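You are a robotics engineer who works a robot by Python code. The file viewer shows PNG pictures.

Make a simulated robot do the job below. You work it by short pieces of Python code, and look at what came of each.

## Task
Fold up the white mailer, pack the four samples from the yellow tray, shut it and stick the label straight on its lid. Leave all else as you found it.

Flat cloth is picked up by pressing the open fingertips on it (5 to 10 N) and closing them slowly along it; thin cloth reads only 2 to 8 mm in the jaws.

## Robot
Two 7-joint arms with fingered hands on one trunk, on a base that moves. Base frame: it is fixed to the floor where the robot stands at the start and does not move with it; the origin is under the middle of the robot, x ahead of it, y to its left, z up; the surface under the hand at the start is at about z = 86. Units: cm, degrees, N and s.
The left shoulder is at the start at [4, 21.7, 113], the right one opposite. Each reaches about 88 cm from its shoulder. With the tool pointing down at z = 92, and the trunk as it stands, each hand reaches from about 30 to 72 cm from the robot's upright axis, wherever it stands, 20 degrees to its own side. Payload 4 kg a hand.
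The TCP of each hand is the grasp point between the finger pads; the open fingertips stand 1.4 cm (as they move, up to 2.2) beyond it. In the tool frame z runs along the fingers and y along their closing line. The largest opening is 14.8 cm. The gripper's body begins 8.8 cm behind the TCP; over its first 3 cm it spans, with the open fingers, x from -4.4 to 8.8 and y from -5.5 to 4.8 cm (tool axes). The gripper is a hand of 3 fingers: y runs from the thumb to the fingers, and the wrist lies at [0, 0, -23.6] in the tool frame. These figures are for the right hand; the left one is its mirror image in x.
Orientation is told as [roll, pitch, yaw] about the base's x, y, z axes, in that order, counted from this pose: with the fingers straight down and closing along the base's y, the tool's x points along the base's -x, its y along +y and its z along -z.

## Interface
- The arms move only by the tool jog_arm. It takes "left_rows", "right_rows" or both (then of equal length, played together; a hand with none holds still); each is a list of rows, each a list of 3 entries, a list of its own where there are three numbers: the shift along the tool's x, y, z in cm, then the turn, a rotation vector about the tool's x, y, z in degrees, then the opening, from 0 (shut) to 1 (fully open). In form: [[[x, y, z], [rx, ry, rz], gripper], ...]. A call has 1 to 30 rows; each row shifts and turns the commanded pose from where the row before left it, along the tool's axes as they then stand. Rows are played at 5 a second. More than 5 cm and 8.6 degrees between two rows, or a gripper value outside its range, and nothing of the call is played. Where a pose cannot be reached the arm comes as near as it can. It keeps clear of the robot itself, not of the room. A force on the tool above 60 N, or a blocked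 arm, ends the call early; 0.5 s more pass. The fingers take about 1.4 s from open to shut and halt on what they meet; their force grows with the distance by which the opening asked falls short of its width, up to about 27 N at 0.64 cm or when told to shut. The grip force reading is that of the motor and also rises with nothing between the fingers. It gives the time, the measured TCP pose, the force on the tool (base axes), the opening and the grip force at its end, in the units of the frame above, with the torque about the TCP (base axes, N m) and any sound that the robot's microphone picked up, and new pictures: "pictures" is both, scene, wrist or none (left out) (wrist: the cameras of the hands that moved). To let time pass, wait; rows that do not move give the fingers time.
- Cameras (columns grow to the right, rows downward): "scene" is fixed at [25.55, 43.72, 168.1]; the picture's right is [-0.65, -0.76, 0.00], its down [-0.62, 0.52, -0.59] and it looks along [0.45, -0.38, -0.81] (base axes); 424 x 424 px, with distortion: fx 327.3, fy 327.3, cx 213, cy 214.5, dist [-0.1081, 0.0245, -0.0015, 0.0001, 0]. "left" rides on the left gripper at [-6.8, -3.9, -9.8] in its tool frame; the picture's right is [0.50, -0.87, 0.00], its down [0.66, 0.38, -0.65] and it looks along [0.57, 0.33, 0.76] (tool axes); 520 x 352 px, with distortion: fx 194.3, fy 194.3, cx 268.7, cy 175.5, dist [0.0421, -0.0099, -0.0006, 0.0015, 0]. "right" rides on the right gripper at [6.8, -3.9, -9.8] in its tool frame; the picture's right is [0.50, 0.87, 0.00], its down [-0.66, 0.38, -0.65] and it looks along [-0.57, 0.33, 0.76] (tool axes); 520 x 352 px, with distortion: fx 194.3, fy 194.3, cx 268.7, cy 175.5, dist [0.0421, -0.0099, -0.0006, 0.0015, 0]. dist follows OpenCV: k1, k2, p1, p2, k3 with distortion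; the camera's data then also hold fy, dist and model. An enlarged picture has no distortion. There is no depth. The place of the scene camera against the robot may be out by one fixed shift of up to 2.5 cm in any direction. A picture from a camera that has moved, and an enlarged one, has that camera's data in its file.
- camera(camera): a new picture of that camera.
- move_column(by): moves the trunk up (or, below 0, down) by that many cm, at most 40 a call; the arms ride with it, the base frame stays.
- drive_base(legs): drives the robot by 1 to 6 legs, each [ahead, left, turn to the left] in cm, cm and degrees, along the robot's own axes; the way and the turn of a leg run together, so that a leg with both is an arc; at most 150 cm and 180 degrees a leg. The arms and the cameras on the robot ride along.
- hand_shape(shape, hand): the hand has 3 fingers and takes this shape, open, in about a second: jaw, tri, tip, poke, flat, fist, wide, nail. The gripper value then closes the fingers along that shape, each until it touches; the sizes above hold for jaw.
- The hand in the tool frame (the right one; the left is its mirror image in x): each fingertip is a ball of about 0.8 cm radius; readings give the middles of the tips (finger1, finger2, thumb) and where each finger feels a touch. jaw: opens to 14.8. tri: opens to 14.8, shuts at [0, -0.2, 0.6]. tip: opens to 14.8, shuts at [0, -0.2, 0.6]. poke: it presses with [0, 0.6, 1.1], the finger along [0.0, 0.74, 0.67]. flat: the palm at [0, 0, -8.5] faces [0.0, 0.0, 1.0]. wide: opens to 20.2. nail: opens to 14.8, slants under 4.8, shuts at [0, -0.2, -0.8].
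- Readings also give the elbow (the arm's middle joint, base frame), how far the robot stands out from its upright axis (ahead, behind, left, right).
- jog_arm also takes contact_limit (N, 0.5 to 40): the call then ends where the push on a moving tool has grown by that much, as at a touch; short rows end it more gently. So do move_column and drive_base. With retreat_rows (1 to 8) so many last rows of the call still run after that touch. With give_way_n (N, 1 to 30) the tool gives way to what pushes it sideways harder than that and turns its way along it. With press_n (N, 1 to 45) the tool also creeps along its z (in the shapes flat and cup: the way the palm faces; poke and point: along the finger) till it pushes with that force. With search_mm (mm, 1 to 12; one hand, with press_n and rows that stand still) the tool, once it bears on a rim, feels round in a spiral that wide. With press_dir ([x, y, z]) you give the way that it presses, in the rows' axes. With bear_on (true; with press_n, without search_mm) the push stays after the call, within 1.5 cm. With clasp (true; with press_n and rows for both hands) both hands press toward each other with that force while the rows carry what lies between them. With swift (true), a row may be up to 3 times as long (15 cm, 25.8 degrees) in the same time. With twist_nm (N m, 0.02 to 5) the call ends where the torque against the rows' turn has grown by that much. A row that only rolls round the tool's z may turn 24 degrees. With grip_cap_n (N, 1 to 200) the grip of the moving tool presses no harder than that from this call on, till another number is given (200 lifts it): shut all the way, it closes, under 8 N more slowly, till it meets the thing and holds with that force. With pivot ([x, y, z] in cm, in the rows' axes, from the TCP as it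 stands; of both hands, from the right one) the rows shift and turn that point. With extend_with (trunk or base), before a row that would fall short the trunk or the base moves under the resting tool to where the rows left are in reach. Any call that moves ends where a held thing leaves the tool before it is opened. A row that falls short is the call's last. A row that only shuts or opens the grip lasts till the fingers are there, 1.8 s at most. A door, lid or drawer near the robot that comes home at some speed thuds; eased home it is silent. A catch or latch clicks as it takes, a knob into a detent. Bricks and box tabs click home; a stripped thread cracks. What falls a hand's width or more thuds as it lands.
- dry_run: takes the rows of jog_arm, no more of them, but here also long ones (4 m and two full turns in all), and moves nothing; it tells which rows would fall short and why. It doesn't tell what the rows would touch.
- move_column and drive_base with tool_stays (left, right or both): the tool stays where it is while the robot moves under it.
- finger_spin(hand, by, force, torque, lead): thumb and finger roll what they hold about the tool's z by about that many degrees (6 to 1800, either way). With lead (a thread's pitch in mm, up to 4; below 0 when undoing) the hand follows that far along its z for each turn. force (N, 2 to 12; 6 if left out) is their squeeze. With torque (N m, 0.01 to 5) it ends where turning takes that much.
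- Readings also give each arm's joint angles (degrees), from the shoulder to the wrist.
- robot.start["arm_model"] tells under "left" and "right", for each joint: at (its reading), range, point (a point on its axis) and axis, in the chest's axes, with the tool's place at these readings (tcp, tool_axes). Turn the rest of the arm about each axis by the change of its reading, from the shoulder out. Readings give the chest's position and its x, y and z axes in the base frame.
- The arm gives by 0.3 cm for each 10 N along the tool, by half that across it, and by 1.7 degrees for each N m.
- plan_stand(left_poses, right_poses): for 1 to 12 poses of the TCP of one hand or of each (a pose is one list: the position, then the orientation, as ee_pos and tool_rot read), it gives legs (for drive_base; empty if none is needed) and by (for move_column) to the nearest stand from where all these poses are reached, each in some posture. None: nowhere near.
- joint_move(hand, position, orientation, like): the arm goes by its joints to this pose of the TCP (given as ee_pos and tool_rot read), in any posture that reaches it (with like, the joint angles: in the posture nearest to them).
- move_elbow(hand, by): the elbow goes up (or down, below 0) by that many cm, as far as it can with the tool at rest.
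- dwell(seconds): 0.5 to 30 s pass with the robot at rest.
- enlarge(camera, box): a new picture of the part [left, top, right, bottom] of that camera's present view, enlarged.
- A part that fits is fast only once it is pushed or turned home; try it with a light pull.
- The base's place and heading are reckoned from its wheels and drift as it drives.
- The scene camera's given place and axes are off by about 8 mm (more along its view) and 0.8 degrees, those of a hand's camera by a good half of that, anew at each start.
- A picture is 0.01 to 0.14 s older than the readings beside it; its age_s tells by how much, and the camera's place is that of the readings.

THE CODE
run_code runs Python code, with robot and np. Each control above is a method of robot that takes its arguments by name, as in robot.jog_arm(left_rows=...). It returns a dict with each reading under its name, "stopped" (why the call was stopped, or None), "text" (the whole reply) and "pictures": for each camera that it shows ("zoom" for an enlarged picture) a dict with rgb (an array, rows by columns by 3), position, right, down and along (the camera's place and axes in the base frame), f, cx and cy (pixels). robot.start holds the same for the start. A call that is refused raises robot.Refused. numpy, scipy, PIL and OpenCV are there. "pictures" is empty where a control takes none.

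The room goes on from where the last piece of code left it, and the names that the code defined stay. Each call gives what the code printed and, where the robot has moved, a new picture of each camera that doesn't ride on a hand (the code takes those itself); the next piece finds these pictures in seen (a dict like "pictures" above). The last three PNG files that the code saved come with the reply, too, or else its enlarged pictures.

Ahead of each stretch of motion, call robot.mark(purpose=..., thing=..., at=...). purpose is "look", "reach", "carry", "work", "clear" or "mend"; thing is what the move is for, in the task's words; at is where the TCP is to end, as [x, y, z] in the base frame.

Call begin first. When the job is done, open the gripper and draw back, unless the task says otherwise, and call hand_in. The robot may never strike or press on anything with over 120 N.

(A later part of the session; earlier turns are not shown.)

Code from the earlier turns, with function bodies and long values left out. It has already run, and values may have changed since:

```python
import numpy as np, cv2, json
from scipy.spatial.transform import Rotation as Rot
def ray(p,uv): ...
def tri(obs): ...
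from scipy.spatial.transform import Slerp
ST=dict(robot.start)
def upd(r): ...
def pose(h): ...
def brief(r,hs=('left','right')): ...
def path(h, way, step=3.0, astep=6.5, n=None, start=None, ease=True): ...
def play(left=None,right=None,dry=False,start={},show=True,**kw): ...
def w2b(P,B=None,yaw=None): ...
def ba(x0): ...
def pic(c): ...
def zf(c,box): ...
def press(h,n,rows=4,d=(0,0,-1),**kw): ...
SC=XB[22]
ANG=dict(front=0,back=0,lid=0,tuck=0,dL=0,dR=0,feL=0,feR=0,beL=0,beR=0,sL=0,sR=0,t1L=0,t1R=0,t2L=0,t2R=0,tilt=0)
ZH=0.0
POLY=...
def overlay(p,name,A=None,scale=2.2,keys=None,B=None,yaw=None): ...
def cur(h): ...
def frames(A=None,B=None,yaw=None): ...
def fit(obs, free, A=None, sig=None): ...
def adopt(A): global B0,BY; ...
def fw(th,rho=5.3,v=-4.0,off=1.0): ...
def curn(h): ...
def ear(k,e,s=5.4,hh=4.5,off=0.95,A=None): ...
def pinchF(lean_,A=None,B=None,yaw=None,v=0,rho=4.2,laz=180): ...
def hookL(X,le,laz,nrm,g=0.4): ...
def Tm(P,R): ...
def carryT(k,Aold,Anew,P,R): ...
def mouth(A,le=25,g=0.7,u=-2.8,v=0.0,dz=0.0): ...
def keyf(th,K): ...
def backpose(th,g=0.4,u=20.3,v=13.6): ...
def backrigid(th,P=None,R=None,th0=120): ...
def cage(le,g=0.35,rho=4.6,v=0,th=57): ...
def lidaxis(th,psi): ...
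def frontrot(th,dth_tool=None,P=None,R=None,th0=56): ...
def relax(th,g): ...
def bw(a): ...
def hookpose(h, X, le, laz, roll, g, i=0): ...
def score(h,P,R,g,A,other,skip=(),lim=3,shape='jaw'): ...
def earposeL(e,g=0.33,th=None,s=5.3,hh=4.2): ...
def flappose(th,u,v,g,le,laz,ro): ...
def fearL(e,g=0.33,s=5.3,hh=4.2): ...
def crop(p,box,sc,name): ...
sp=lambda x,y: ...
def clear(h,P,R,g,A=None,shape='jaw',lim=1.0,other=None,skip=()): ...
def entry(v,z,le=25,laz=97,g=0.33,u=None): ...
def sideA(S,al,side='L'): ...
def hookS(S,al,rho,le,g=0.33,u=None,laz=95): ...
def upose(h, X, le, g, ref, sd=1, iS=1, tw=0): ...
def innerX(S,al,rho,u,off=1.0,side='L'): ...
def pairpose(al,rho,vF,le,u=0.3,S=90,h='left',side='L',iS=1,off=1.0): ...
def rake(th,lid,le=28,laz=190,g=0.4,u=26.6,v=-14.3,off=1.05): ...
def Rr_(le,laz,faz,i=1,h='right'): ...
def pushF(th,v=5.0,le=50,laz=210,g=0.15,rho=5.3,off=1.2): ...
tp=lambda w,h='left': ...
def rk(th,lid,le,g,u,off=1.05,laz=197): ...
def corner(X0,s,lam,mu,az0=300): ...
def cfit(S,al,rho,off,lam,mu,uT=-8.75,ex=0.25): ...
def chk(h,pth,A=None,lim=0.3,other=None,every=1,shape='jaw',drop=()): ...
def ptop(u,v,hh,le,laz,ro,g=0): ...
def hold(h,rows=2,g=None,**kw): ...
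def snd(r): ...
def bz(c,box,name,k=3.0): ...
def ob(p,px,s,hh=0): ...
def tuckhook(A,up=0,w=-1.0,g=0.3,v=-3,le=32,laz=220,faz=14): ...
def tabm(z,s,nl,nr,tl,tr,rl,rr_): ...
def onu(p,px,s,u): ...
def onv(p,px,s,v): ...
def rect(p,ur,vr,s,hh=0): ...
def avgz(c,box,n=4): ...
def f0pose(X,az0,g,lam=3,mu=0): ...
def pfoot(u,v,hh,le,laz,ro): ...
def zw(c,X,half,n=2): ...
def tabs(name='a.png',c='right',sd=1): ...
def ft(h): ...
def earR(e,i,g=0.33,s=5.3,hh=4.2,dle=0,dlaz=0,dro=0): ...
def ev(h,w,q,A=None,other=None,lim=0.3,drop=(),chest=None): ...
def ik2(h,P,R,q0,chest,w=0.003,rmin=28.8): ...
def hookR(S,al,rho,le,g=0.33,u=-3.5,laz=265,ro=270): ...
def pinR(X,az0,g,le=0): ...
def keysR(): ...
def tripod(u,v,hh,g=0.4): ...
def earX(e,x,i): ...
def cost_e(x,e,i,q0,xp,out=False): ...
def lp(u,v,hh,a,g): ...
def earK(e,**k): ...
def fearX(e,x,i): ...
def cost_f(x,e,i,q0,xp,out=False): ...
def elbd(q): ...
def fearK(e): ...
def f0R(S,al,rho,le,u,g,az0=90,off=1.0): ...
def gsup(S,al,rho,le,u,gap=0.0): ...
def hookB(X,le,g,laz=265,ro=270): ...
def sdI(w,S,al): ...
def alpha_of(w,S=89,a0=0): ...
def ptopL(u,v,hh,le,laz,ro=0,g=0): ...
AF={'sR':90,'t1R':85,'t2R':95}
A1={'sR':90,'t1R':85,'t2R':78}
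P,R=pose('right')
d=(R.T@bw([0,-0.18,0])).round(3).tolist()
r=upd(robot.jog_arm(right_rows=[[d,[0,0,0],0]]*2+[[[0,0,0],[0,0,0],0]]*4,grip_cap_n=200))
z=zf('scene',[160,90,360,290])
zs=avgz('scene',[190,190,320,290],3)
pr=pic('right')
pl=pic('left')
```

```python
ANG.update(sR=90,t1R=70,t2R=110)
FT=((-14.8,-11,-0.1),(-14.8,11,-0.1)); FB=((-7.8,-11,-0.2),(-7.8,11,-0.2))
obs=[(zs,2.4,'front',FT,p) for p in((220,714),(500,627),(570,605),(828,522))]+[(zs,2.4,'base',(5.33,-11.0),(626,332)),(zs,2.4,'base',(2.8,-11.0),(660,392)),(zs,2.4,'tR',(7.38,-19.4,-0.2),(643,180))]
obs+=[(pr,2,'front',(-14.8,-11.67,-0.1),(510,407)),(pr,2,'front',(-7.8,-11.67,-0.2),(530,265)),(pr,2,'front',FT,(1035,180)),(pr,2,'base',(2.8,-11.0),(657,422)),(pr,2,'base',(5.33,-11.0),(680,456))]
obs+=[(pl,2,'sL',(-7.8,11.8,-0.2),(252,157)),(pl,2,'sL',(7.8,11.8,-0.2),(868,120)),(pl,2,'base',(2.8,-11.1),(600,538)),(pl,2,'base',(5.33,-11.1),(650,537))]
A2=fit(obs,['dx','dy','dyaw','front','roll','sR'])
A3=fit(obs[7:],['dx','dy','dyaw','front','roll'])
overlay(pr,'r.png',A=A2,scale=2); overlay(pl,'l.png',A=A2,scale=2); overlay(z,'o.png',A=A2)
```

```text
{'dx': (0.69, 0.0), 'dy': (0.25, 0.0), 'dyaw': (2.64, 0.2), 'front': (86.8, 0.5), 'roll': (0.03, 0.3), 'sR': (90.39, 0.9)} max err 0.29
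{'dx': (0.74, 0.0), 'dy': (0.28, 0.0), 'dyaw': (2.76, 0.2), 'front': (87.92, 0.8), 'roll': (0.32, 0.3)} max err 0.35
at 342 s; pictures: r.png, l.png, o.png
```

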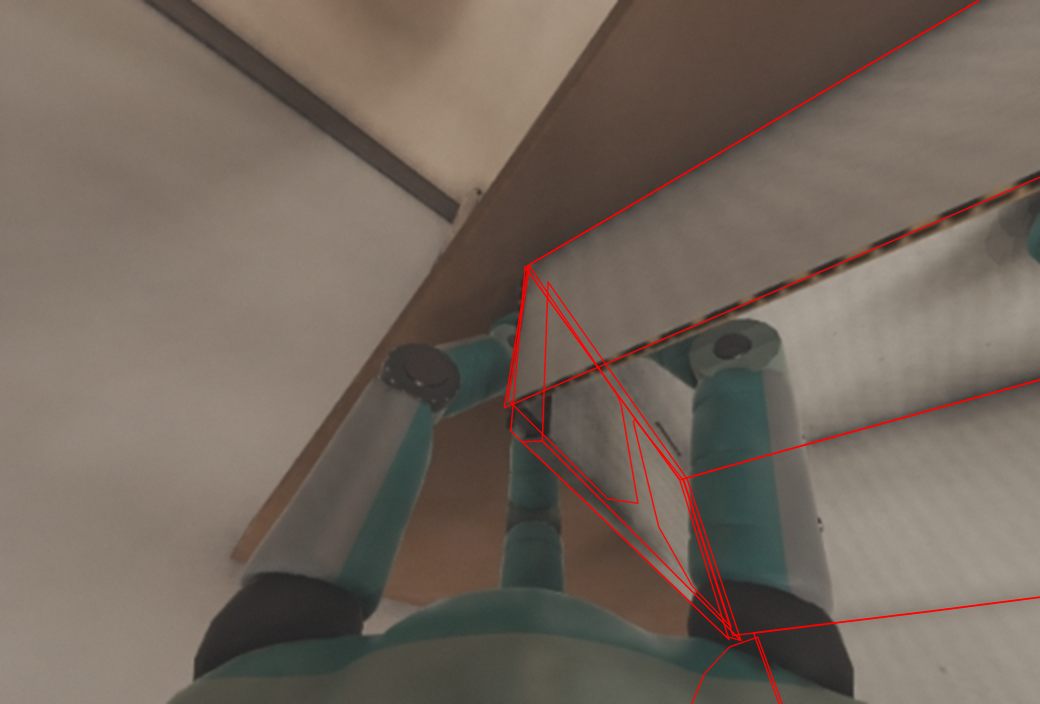

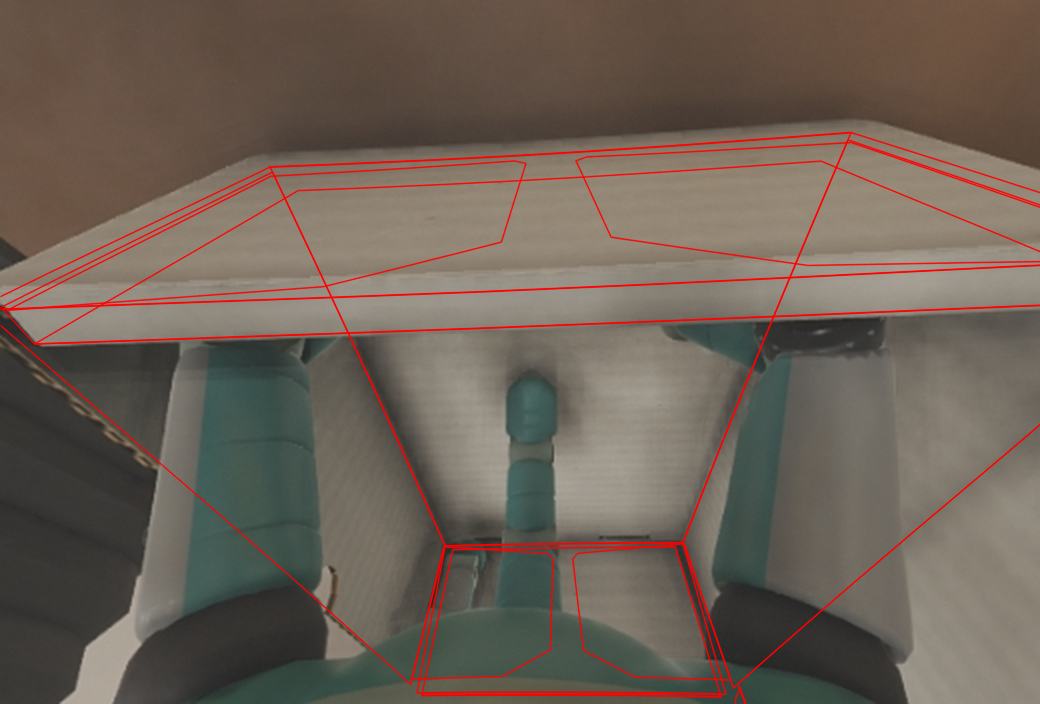

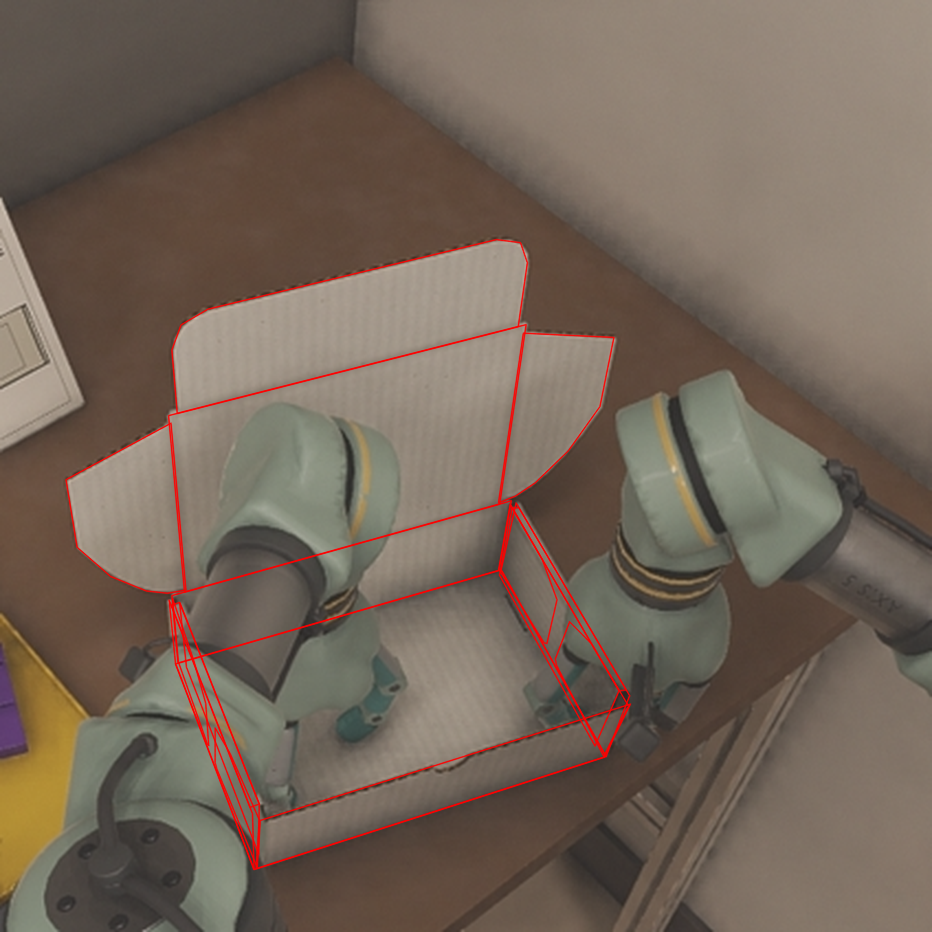

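```python
A2['roll']=0; A2['sR']=90; adopt(A2)
OR=curn('right') if 'curn' in globals() else None
print(ft('left'),ft('right'),w2b(pose('left')[0]))
```

```text
B0 [56.52  4.75 86.18] yaw -21.0
[[-4.18  8.6   0.88]
 [-1.23  3.    0.9 ]
 [ 2.38  8.38  1.03]] [[ -5.67 -10.66   1.76]
 [ -5.05 -13.24   2.05]
 [ -5.79 -12.57   1.67]] [-1.05  6.58  1.49]
at 342 s; pictures: none, as the robot has not moved
```

```python
OR=curn('right')
PL,RL=pose('left')
wT=ptopL(3.5,-11.1,9.3,48,100)
def mid(t,dz,g):
    Rm=Slerp([0,1],Rot.from_matrix([RL,wT[1]]))(t).as_matrix(); Wr=(1-t)*(PL-23.6*RL[:,2])+t*(wT[0]-23.6*wT[1][:,2])
    return Wr+23.6*Rm[:,2]+[0,0,dz],Rm,g
wayL=[(PL+[0,0,1.5],RL,0.4),mid(0.3,3.0,0.25),mid(0.6,3.2,0.05),mid(0.85,2.2,0),wT]
stL=(PL-[0,0,1.0],RL,0.4)
pL=path('left',wayL,step=2.2,start=stL); print(len(pL)); chk('left',pL,lim=0.7,other=OR,drop=('base','table'))
r=play(left=pL,dry=True)
```

```text
14
0 {'f0-iL': 0.4}
1 {'f0-iL': 0.4}
2 {'f0-iL': 0.7}
13 {'tip0-tR': 0.5, 'tip2-tR': 0.6}
every row is in reach
left fingertips at the last pose, as now bent (base frame): [[52.6, -5.1, 93.3], [55.0, -9.1, 97.4], [59.0, -6.2, 93.3]]
at 342 s; pictures: scene
```

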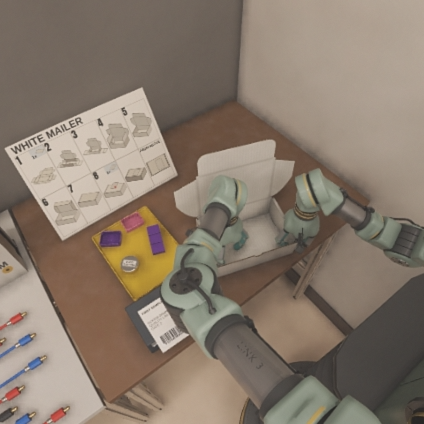

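```python
robot.mark(purpose='reach',thing='top of the right side wall of the white mailer',at=wT[0].round(1).tolist())
r=play(left=pL,start={'left':stL[:2]}); brief(r,['right']); print(ft('left'),ft('right'),w2b(pose('left')[0]),w2b(wT[0]))
pl=pic('left'); overlay(pl,'l.png',scale=2); pr=pic('right'); overlay(pr,'r.png',scale=2); z=zf('scene',[160,90,360,290]); overlay(z,'o.png')
```

```text
t 345.3 stopped: None
  left [55.4, -6.53, 96.13] [29.1, 40.1, 119.7] F [-0.6, 0.4, -0.5] gap 0.02 grip 27.0 q [56.5, 2.7, -56.9, 58.2, -116.5, 77.9, 38.5] elbow [38.47, 30.37, 112.33]
  > right_touch: [[1.3, 1.13, 0.31], -, [0.12, 0.63, 0.32]]
  > left joints allow a turn about the tool's z of: [210.0, -150.0]
  > stops so far: 3
t 345.3 stopped: None
  right [46.53, -4.92, 88.43] [-0.6, 0.0, -83.7] F [0.7, 0.2, -0.9] gap 0.97 grip 12.2 q [32.3, 13.3, -32.9, 98.0, 138.8, 161.4, 134.8] elbow [23.99, -17.57, 102.01]
  > right_touch: [[1.3, 1.13, 0.31], -, [0.12, 0.63, 0.32]]
  > left joints allow a turn about the tool's z of: [210.0, -150.0]
  > stops so far: 3
[[  2.41 -11.23   9.45]
 [  3.   -11.84  10.02]
 [  3.39 -11.2    9.41]] [[ -5.42 -10.35   1.98]
 [ -4.73 -13.21   2.29]
 [ -5.58 -12.42   1.92]] [  2.99 -10.93   9.95] [  3.42 -10.66   9.7 ]
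at 345 s; pictures: scene, l.png, r.png, o.png
```

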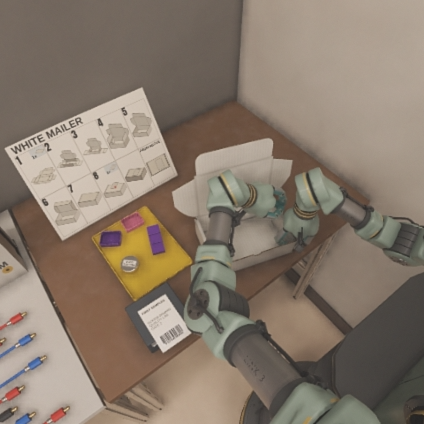

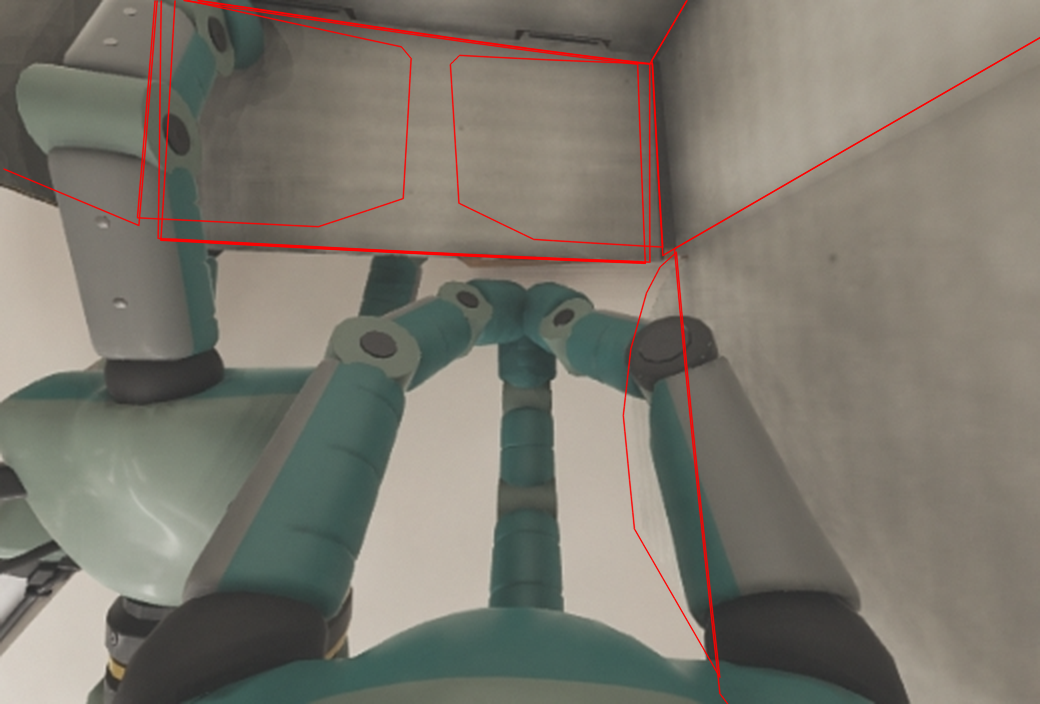

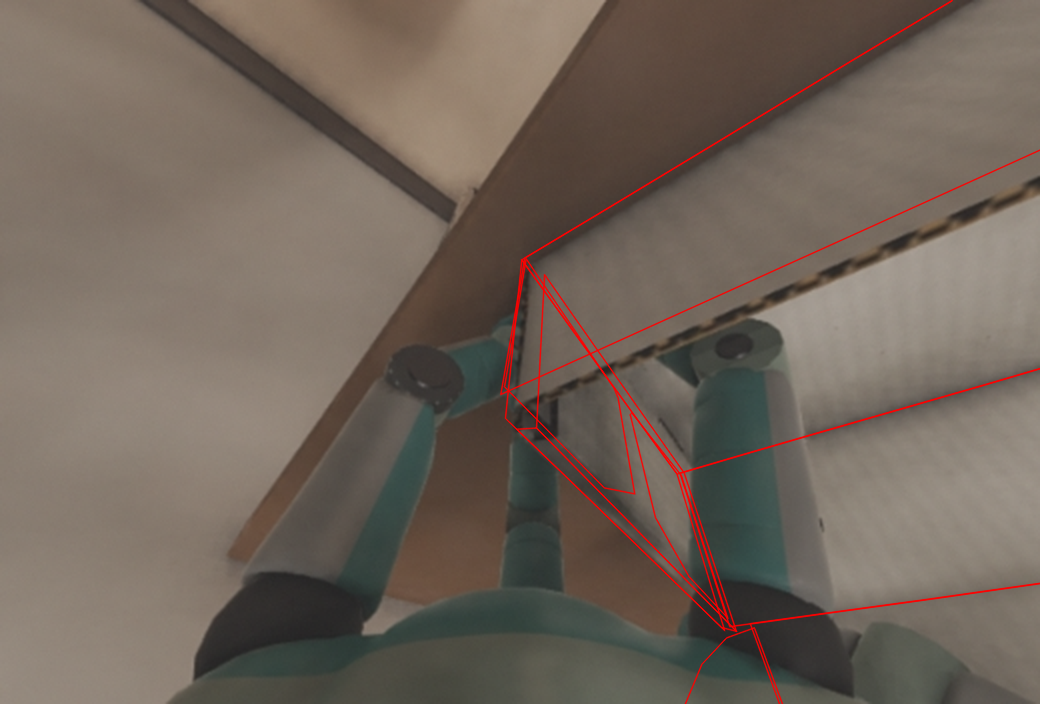

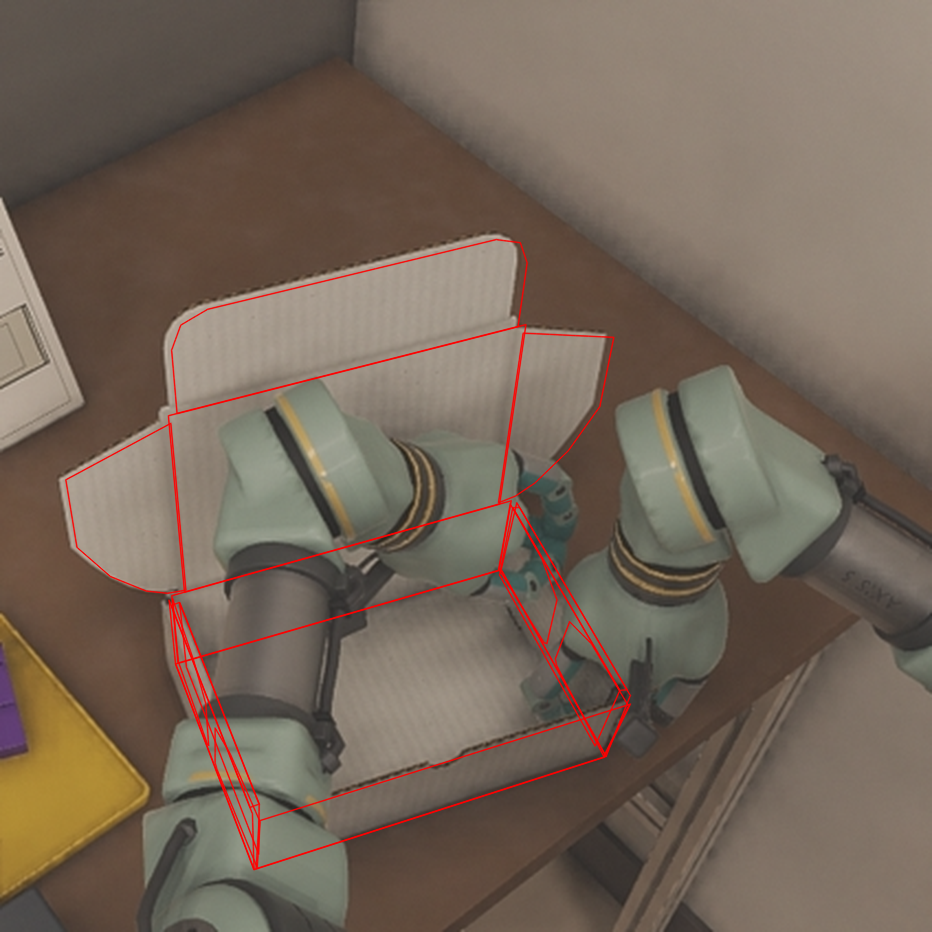

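```python
zt=avgz('left',[180,90,360,190],2); zt['rgb']=zt['rgb'].astype(np.uint8); overlay(zt,'l.png',scale=2,keys=['tR']); print(zt['rgb'].shape)
zr=avgz('right',[235,170,355,280],2); zr['rgb']=zr['rgb'].astype(np.uint8); overlay(zr,'r.png',scale=2,keys=['tR']); print(zr['rgb'].shape)
bz('left',[120,0,340,60],'a.png');
```

```text
(353, 520, 3)
(353, 520, 3)
at 345 s; pictures: l.png, r.png, a.png
```

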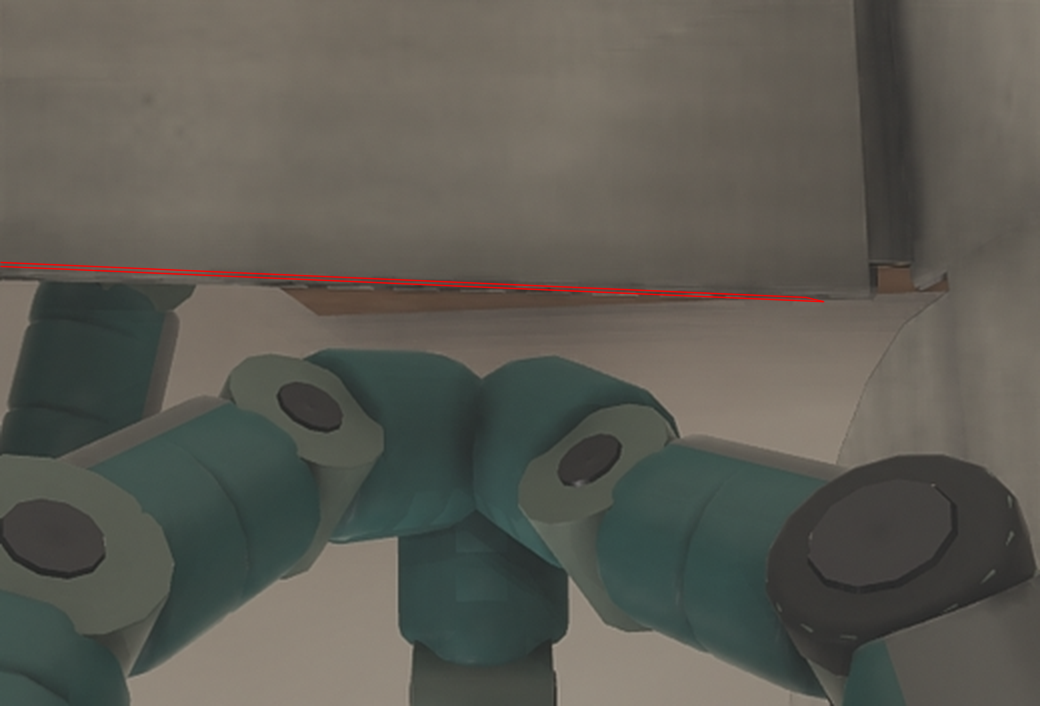

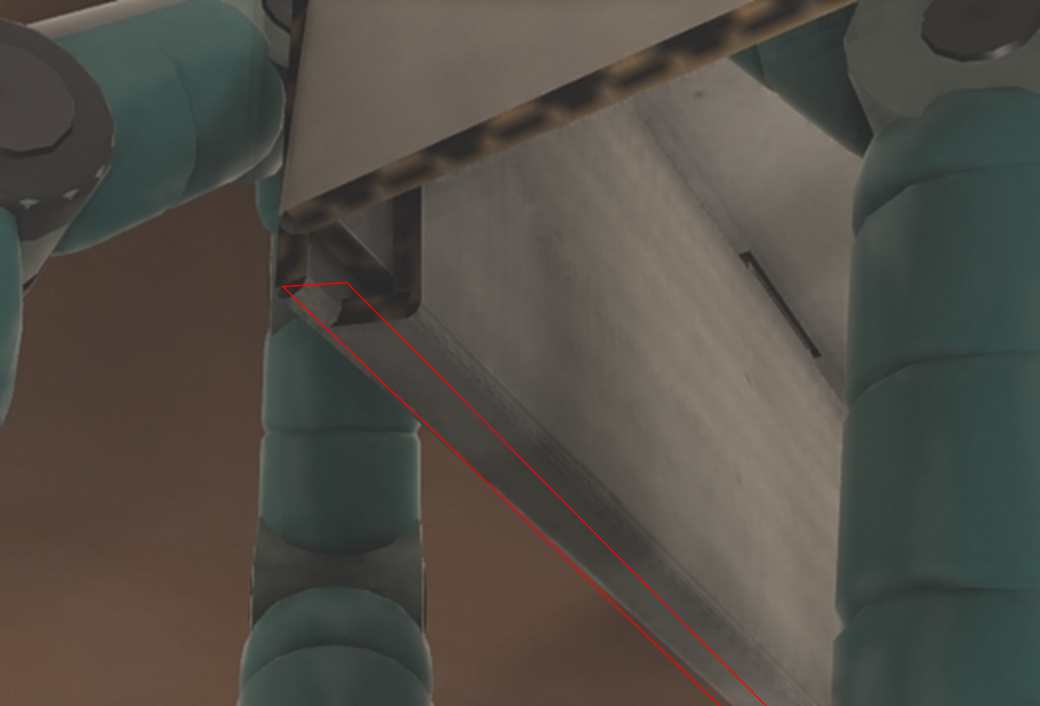

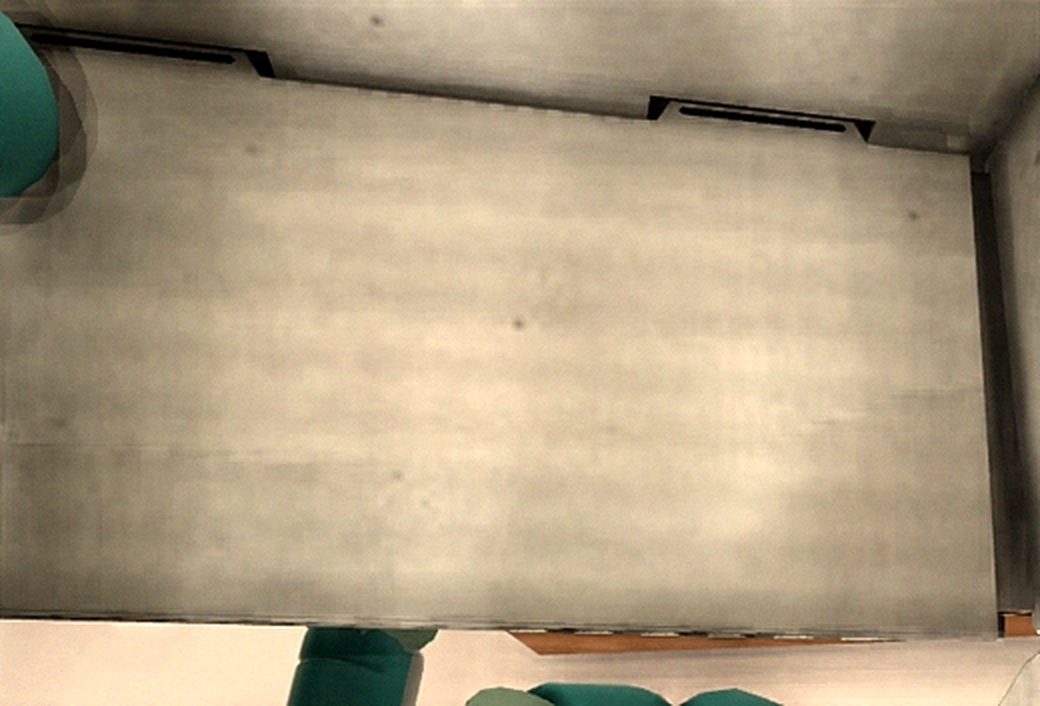

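```python
def rs(p,px,s=2): return ray(p,((px[0]+.5)/s-.5,(px[1]+.5)/s-.5))
def edge2(p1,a1,b1,p2,pts,s=2):
    o,d1=rs(p1,a1,s); _,d2=rs(p1,b1,s); n=np.cross(d1,d2); out=[]
    for q in pts:
        o2,d=rs(p2,q,s); out.append(o2+d*((o-o2)@n)/(d@n))
    return np.array(out)
E=edge2(zt,(0,279),(870,297),zr,[(415,316),(620,516),(812,702)]); print(w2b(E).round(2))
o,d=rs(zt,(872,297)); 
print(w2b(tri([(zt,((872.5)/2-.5,297.5/2-.5))]+[]) ) if False else '')
print(ft('left'),ST['left_fingertips'])
```

```text
[[ -7.2  -10.73   7.78]
 [ -4.36 -10.69   7.73]
 [ -0.46 -10.61   7.67]]

[[  2.41 -11.23   9.45]
 [  3.   -11.84  10.02]
 [  3.39 -11.2    9.41]] [[-0.52, 0.42, 0.48], [0.49, 0.46, 0.62], [0.02, -0.39, 0.61]]
at 345 s; pictures: none, as the robot has not moved
```

```python
P,R=pose('left'); w=(P+bw([0.9,0.8,-0.7]),R,0)
robot.mark(purpose='work',thing='top of the right inner wall of the white mailer',at=(w[0]-[0,0,0.6]).round(1).tolist())
r=play(left=path('left',[w],n=2),show=False); print(ft('left'))
r=press('left',35,rows=12); brief(r,['right']); print(ft('left'),ft('right'),snd(r))
bz('left',[120,0,340,150],'a.png'); bz('right',[235,170,355,280],'r.png');
```

```text
[[  3.48 -10.36   8.63]
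 [  4.06 -10.97   9.2 ]
 [  4.46 -10.33   8.59]]
t 349.3 stopped: None
  left [56.62, -6.23, 92.38] [30.8, 42.4, 120.6] F [-2.9, 2.9, 30.7] gap 0.02 grip 11.1 q [55.7, -1.0, -55.2, 43.9, -110.9, 75.7, 24.9] elbow [38.15, 28.27, 111.97]
  > left_mean force: [-1.43, 1.71, 18.54]
  > left_touch: [-, [2.41, 1.53, 2.13], -]
  > right_mean force: [1.18, -1.05, -0.04]
  > right_touch: [[1.49, 1.01, 0.6], -, [0.52, -0.53, -1.52]]
  > left joints allow a turn about the tool's z of: [190.0, -150.0]
  > heard: click, click
  > stops so far: 3
t 349.3 stopped: None
  right [46.51, -4.63, 88.32] [-0.1, 0.2, -83.6] F [1.2, -0.9, 0.2] gap 1.08 grip 21.7 q [31.8, 12.8, -31.9, 97.6, 138.8, 160.3, 134.6] elbow [23.66, -17.2, 101.74]
  > left_mean force: [-1.43, 1.71, 18.54]
  > left_touch: [-, [2.41, 1.53, 2.13], -]
  > right_mean force: [1.18, -1.05, -0.04]
  > right_touch: [[1.49, 1.01, 0.6], -, [0.52, -0.53, -1.52]]
  > left joints allow a turn about the tool's z of: [190.0, -150.0]
  > heard: click, click
  > stops so far: 3
[[  3.22 -10.78   5.77]
 [  3.98 -12.95   7.52]
 [  4.29 -10.5    5.73]] [[ -5.5   -9.98   2.  ]
 [ -4.97 -13.01   2.25]
 [ -5.6  -12.15   1.7 ]] ['heard: click, click']
at 349 s; pictures: scene, a.png, r.png
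```

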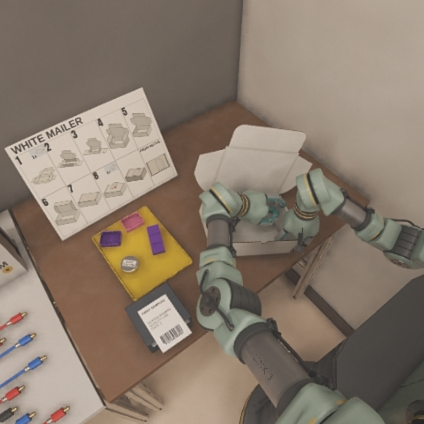

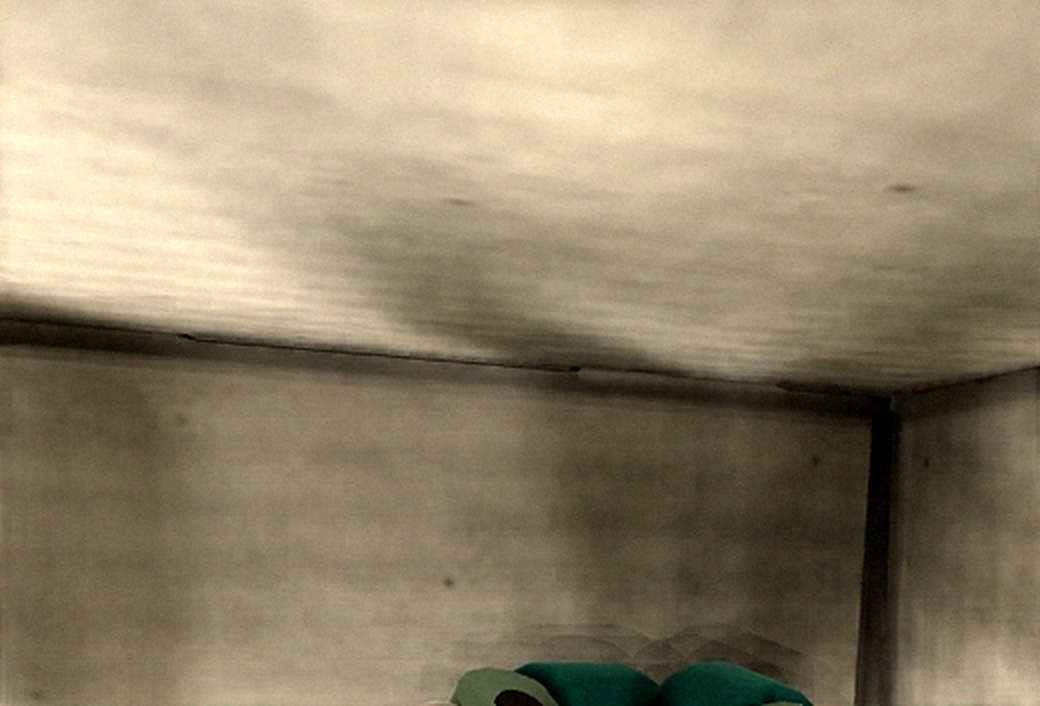

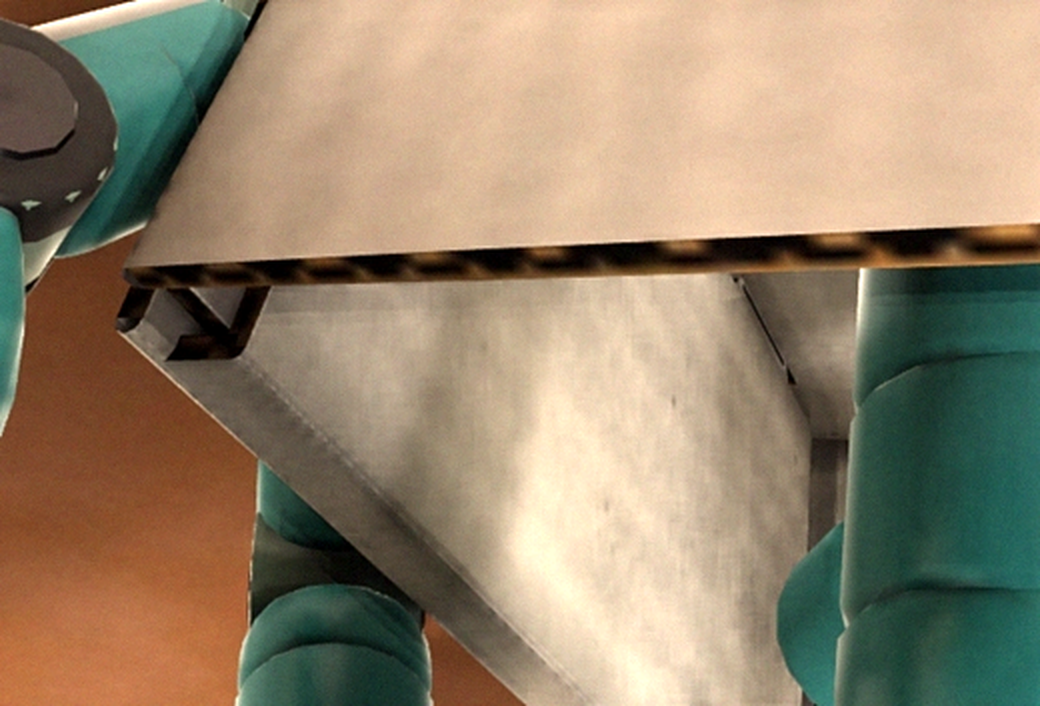

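```python
z=zf('scene',[160,90,360,290]); overlay(z,'o.png',keys=['base']); pl=pic('left'); overlay(pl,'l.png',scale=2,keys=['base']); pr=pic('right'); overlay(pr,'r.png',scale=2,keys=['base'])
print(ST['left_fingertips'],ST['left_torque'])
```

```text
[[-0.5, 0.74, 0.59], [2.12, 1.79, 1.24], [-0.04, -0.26, 0.55]] [-0.85, 0.17, -0.08]
at 349 s; pictures: o.png, l.png, r.png
```

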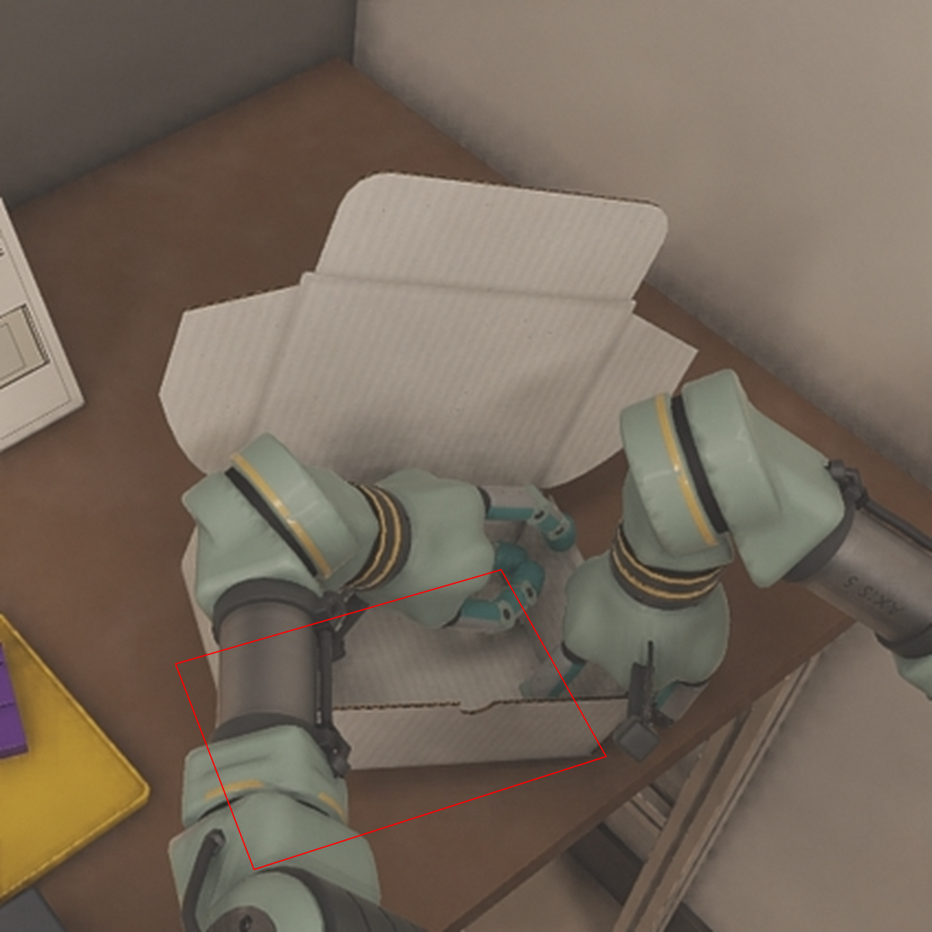

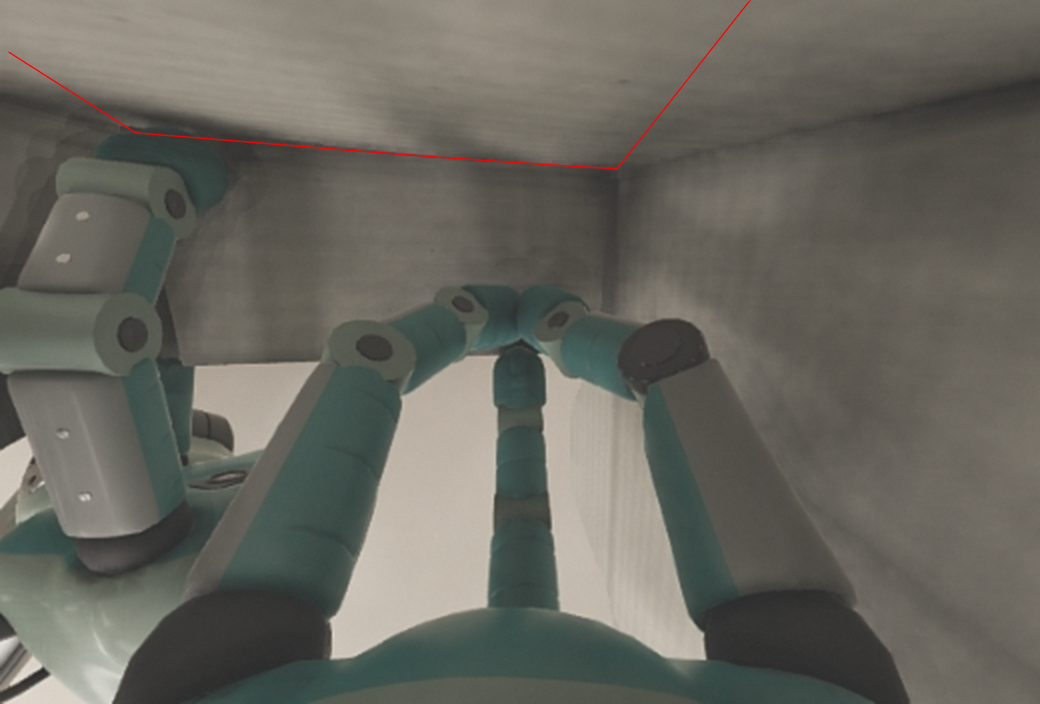

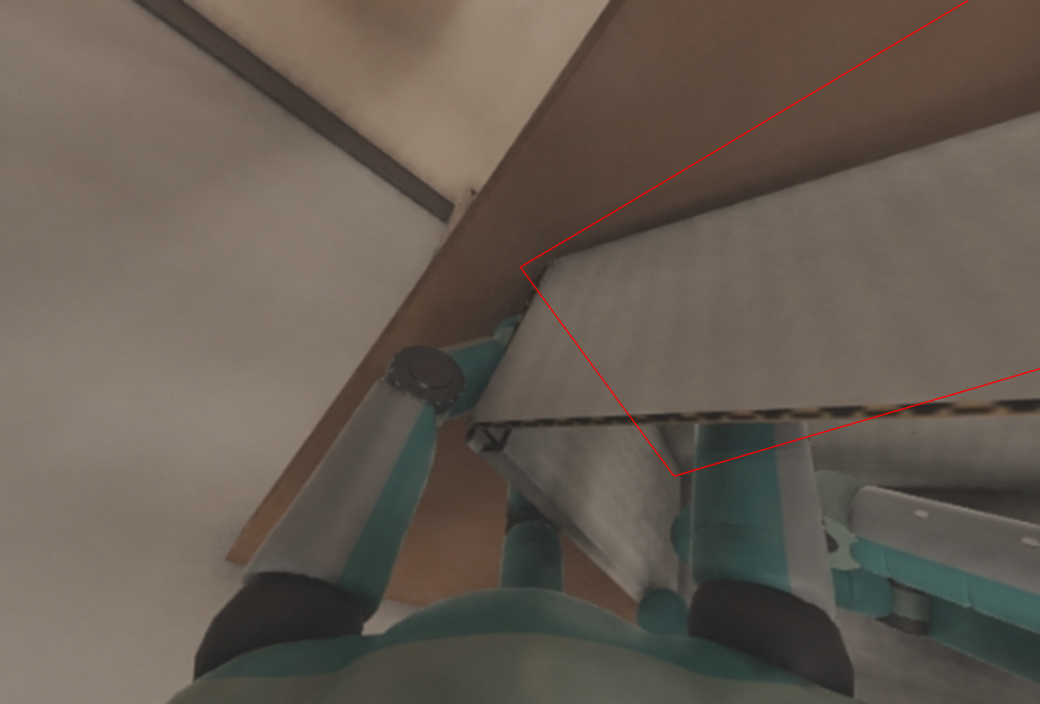

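```python
P,R=pose('left'); st=(P-[0,0,1.5],R,0)
way=[(P+bw([-0.1,0.8,0.0]),R,0),(P+bw([-0.3,2.4,0.8]),R,0),(P+bw([-0.5,4.0,2.2]),R,0)]
pth=path('left',way,step=0.55,start=st); print(len(pth))
robot.mark(purpose='mend',thing='white mailer tilted on its edge',at=way[-1][0].round(1).tolist())
r=play(left=pth,start={'left':st[:2]}); brief(r,['right']); print(ft('left'),ft('right'),snd(r))
z=zf('scene',[160,90,360,290]); overlay(z,'o.png'); bz('left',[100,0,380,190],'a.png'); pr=pic('right'); overlay(pr,'r.png',scale=2,keys=['base'])
```

```text
14
t 352.7 stopped: None
  left [57.47, -2.35, 94.59] [29.1, 40.4, 119.5] F [0.2, -0.3, 0.8] gap 0.02 grip 18.1 q [56.8, 5.9, -56.8, 54.0, -112.4, 79.1, 30.6] elbow [38.87, 32.51, 112.32]
  > right_touch: [[1.35, 1.17, 0.29], -, [0.08, 0.63, 0.21]]
  > left joints allow a turn about the tool's z of: [200.0, -150.0]
  > stops so far: 3
t 352.7 stopped: None
  right [46.52, -4.79, 88.4] [-0.6, -0.1, -83.8] F [0.6, -0.6, -0.3] gap 1.12 grip 12.5 q [32.3, 13.3, -32.9, 98.1, 138.7, 161.4, 134.8] elbow [23.46, -17.56, 102.06]
  > right_touch: [[1.35, 1.17, 0.29], -, [0.08, 0.63, 0.21]]
  > left joints allow a turn about the tool's z of: [200.0, -150.0]
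  > stops so far: 3
[[ 2.75 -6.82  7.92]
 [ 3.63 -7.26  8.58]
 [ 3.7  -6.45  7.9 ]] [[ -5.63 -10.18   1.91]
 [ -4.8  -13.2    2.23]
 [ -5.43 -12.23   1.9 ]] []
at 353 s; pictures: scene, o.png, a.png, r.png
```

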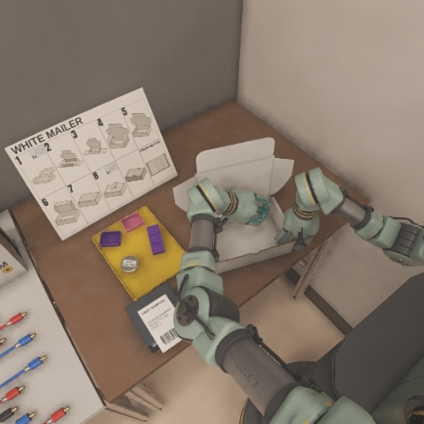

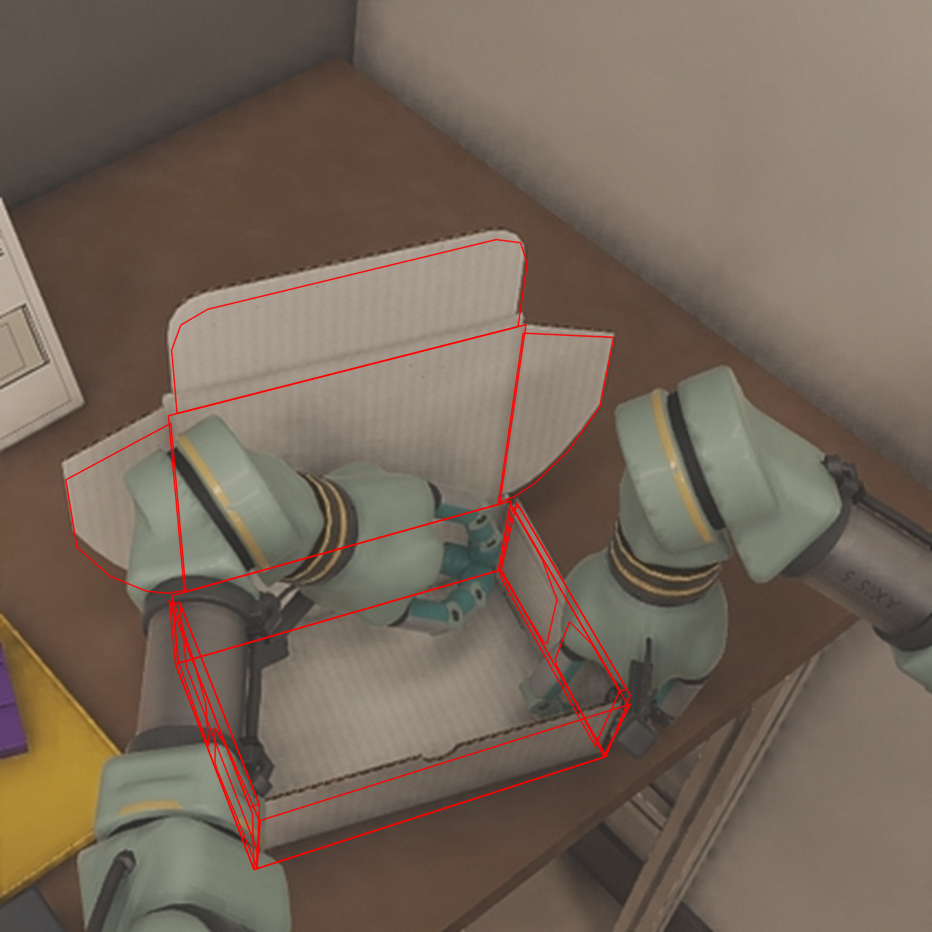

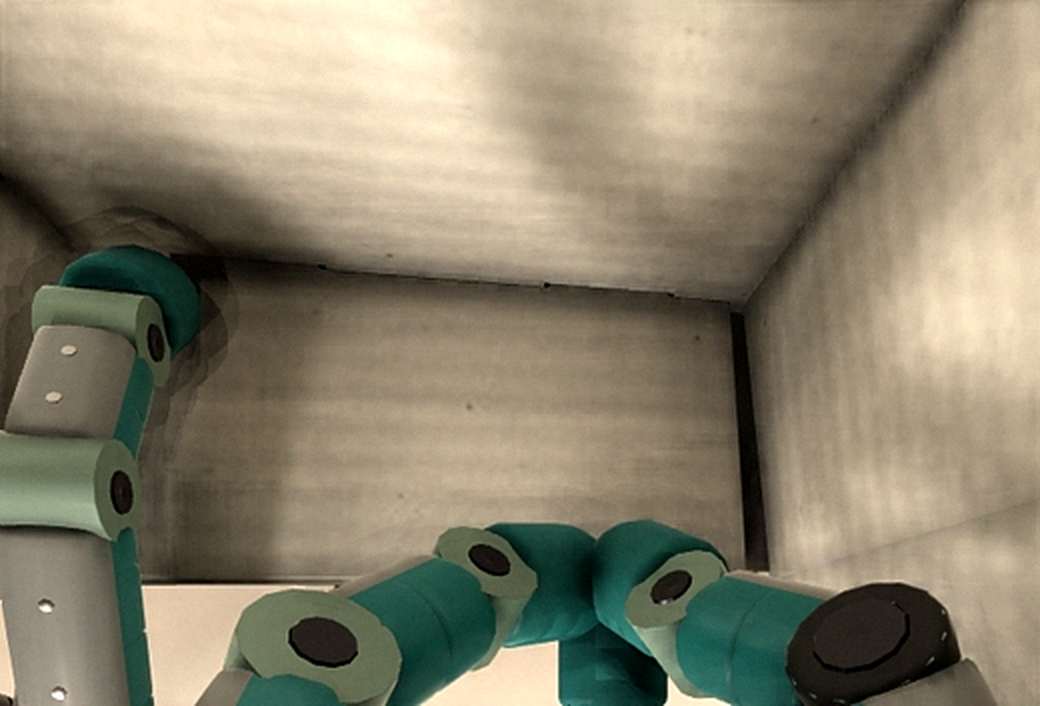

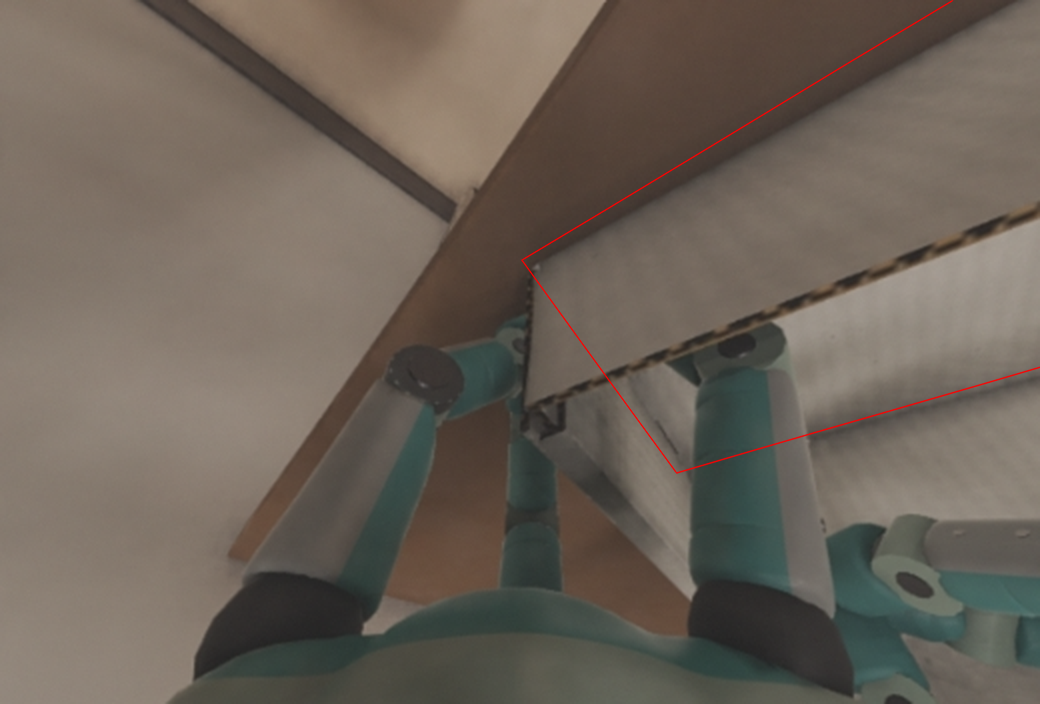

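```python
P,R=pose('right')
robot.mark(purpose='clear',thing='right side wall of the white mailer',at=(P+bw([0,0.9,0.3])).round(1).tolist())
r=play(right=[(P+bw([0,0.1,0]),R,0.15),(P+bw([0,0.3,0]),R,0.28),(P+bw([0,0.6,0.1]),R,0.34),(P+bw([0,0.9,0.3]),R,0.34)]); print(ft('right'),snd(r))
z=zf('scene',[160,90,360,290]); overlay(z,'o.png'); bz('left',[130,40,330,110],'a.png'); bz('right',[235,170,355,280],'r.png');
```

```text
t 354.5 stopped: None
  right [46.82, -3.89, 88.68] [-0.6, -0.1, -83.6] F [-0.2, -0.2, 0.4] gap 5.08 grip 0.1 q [33.1, 12.4, -33.7, 97.5, 138.1, 162.1, 135.1] elbow [24.39, -17.11, 102.19]
  > right joints allow a turn about the tool's z of: [40.0, -330.0]
  > stops so far: 3
[[ -5.72  -8.24   1.84]
 [ -3.18 -13.25   1.91]
 [ -8.98 -13.08   2.04]] []
at 355 s; pictures: scene, o.png, a.png, r.png
```

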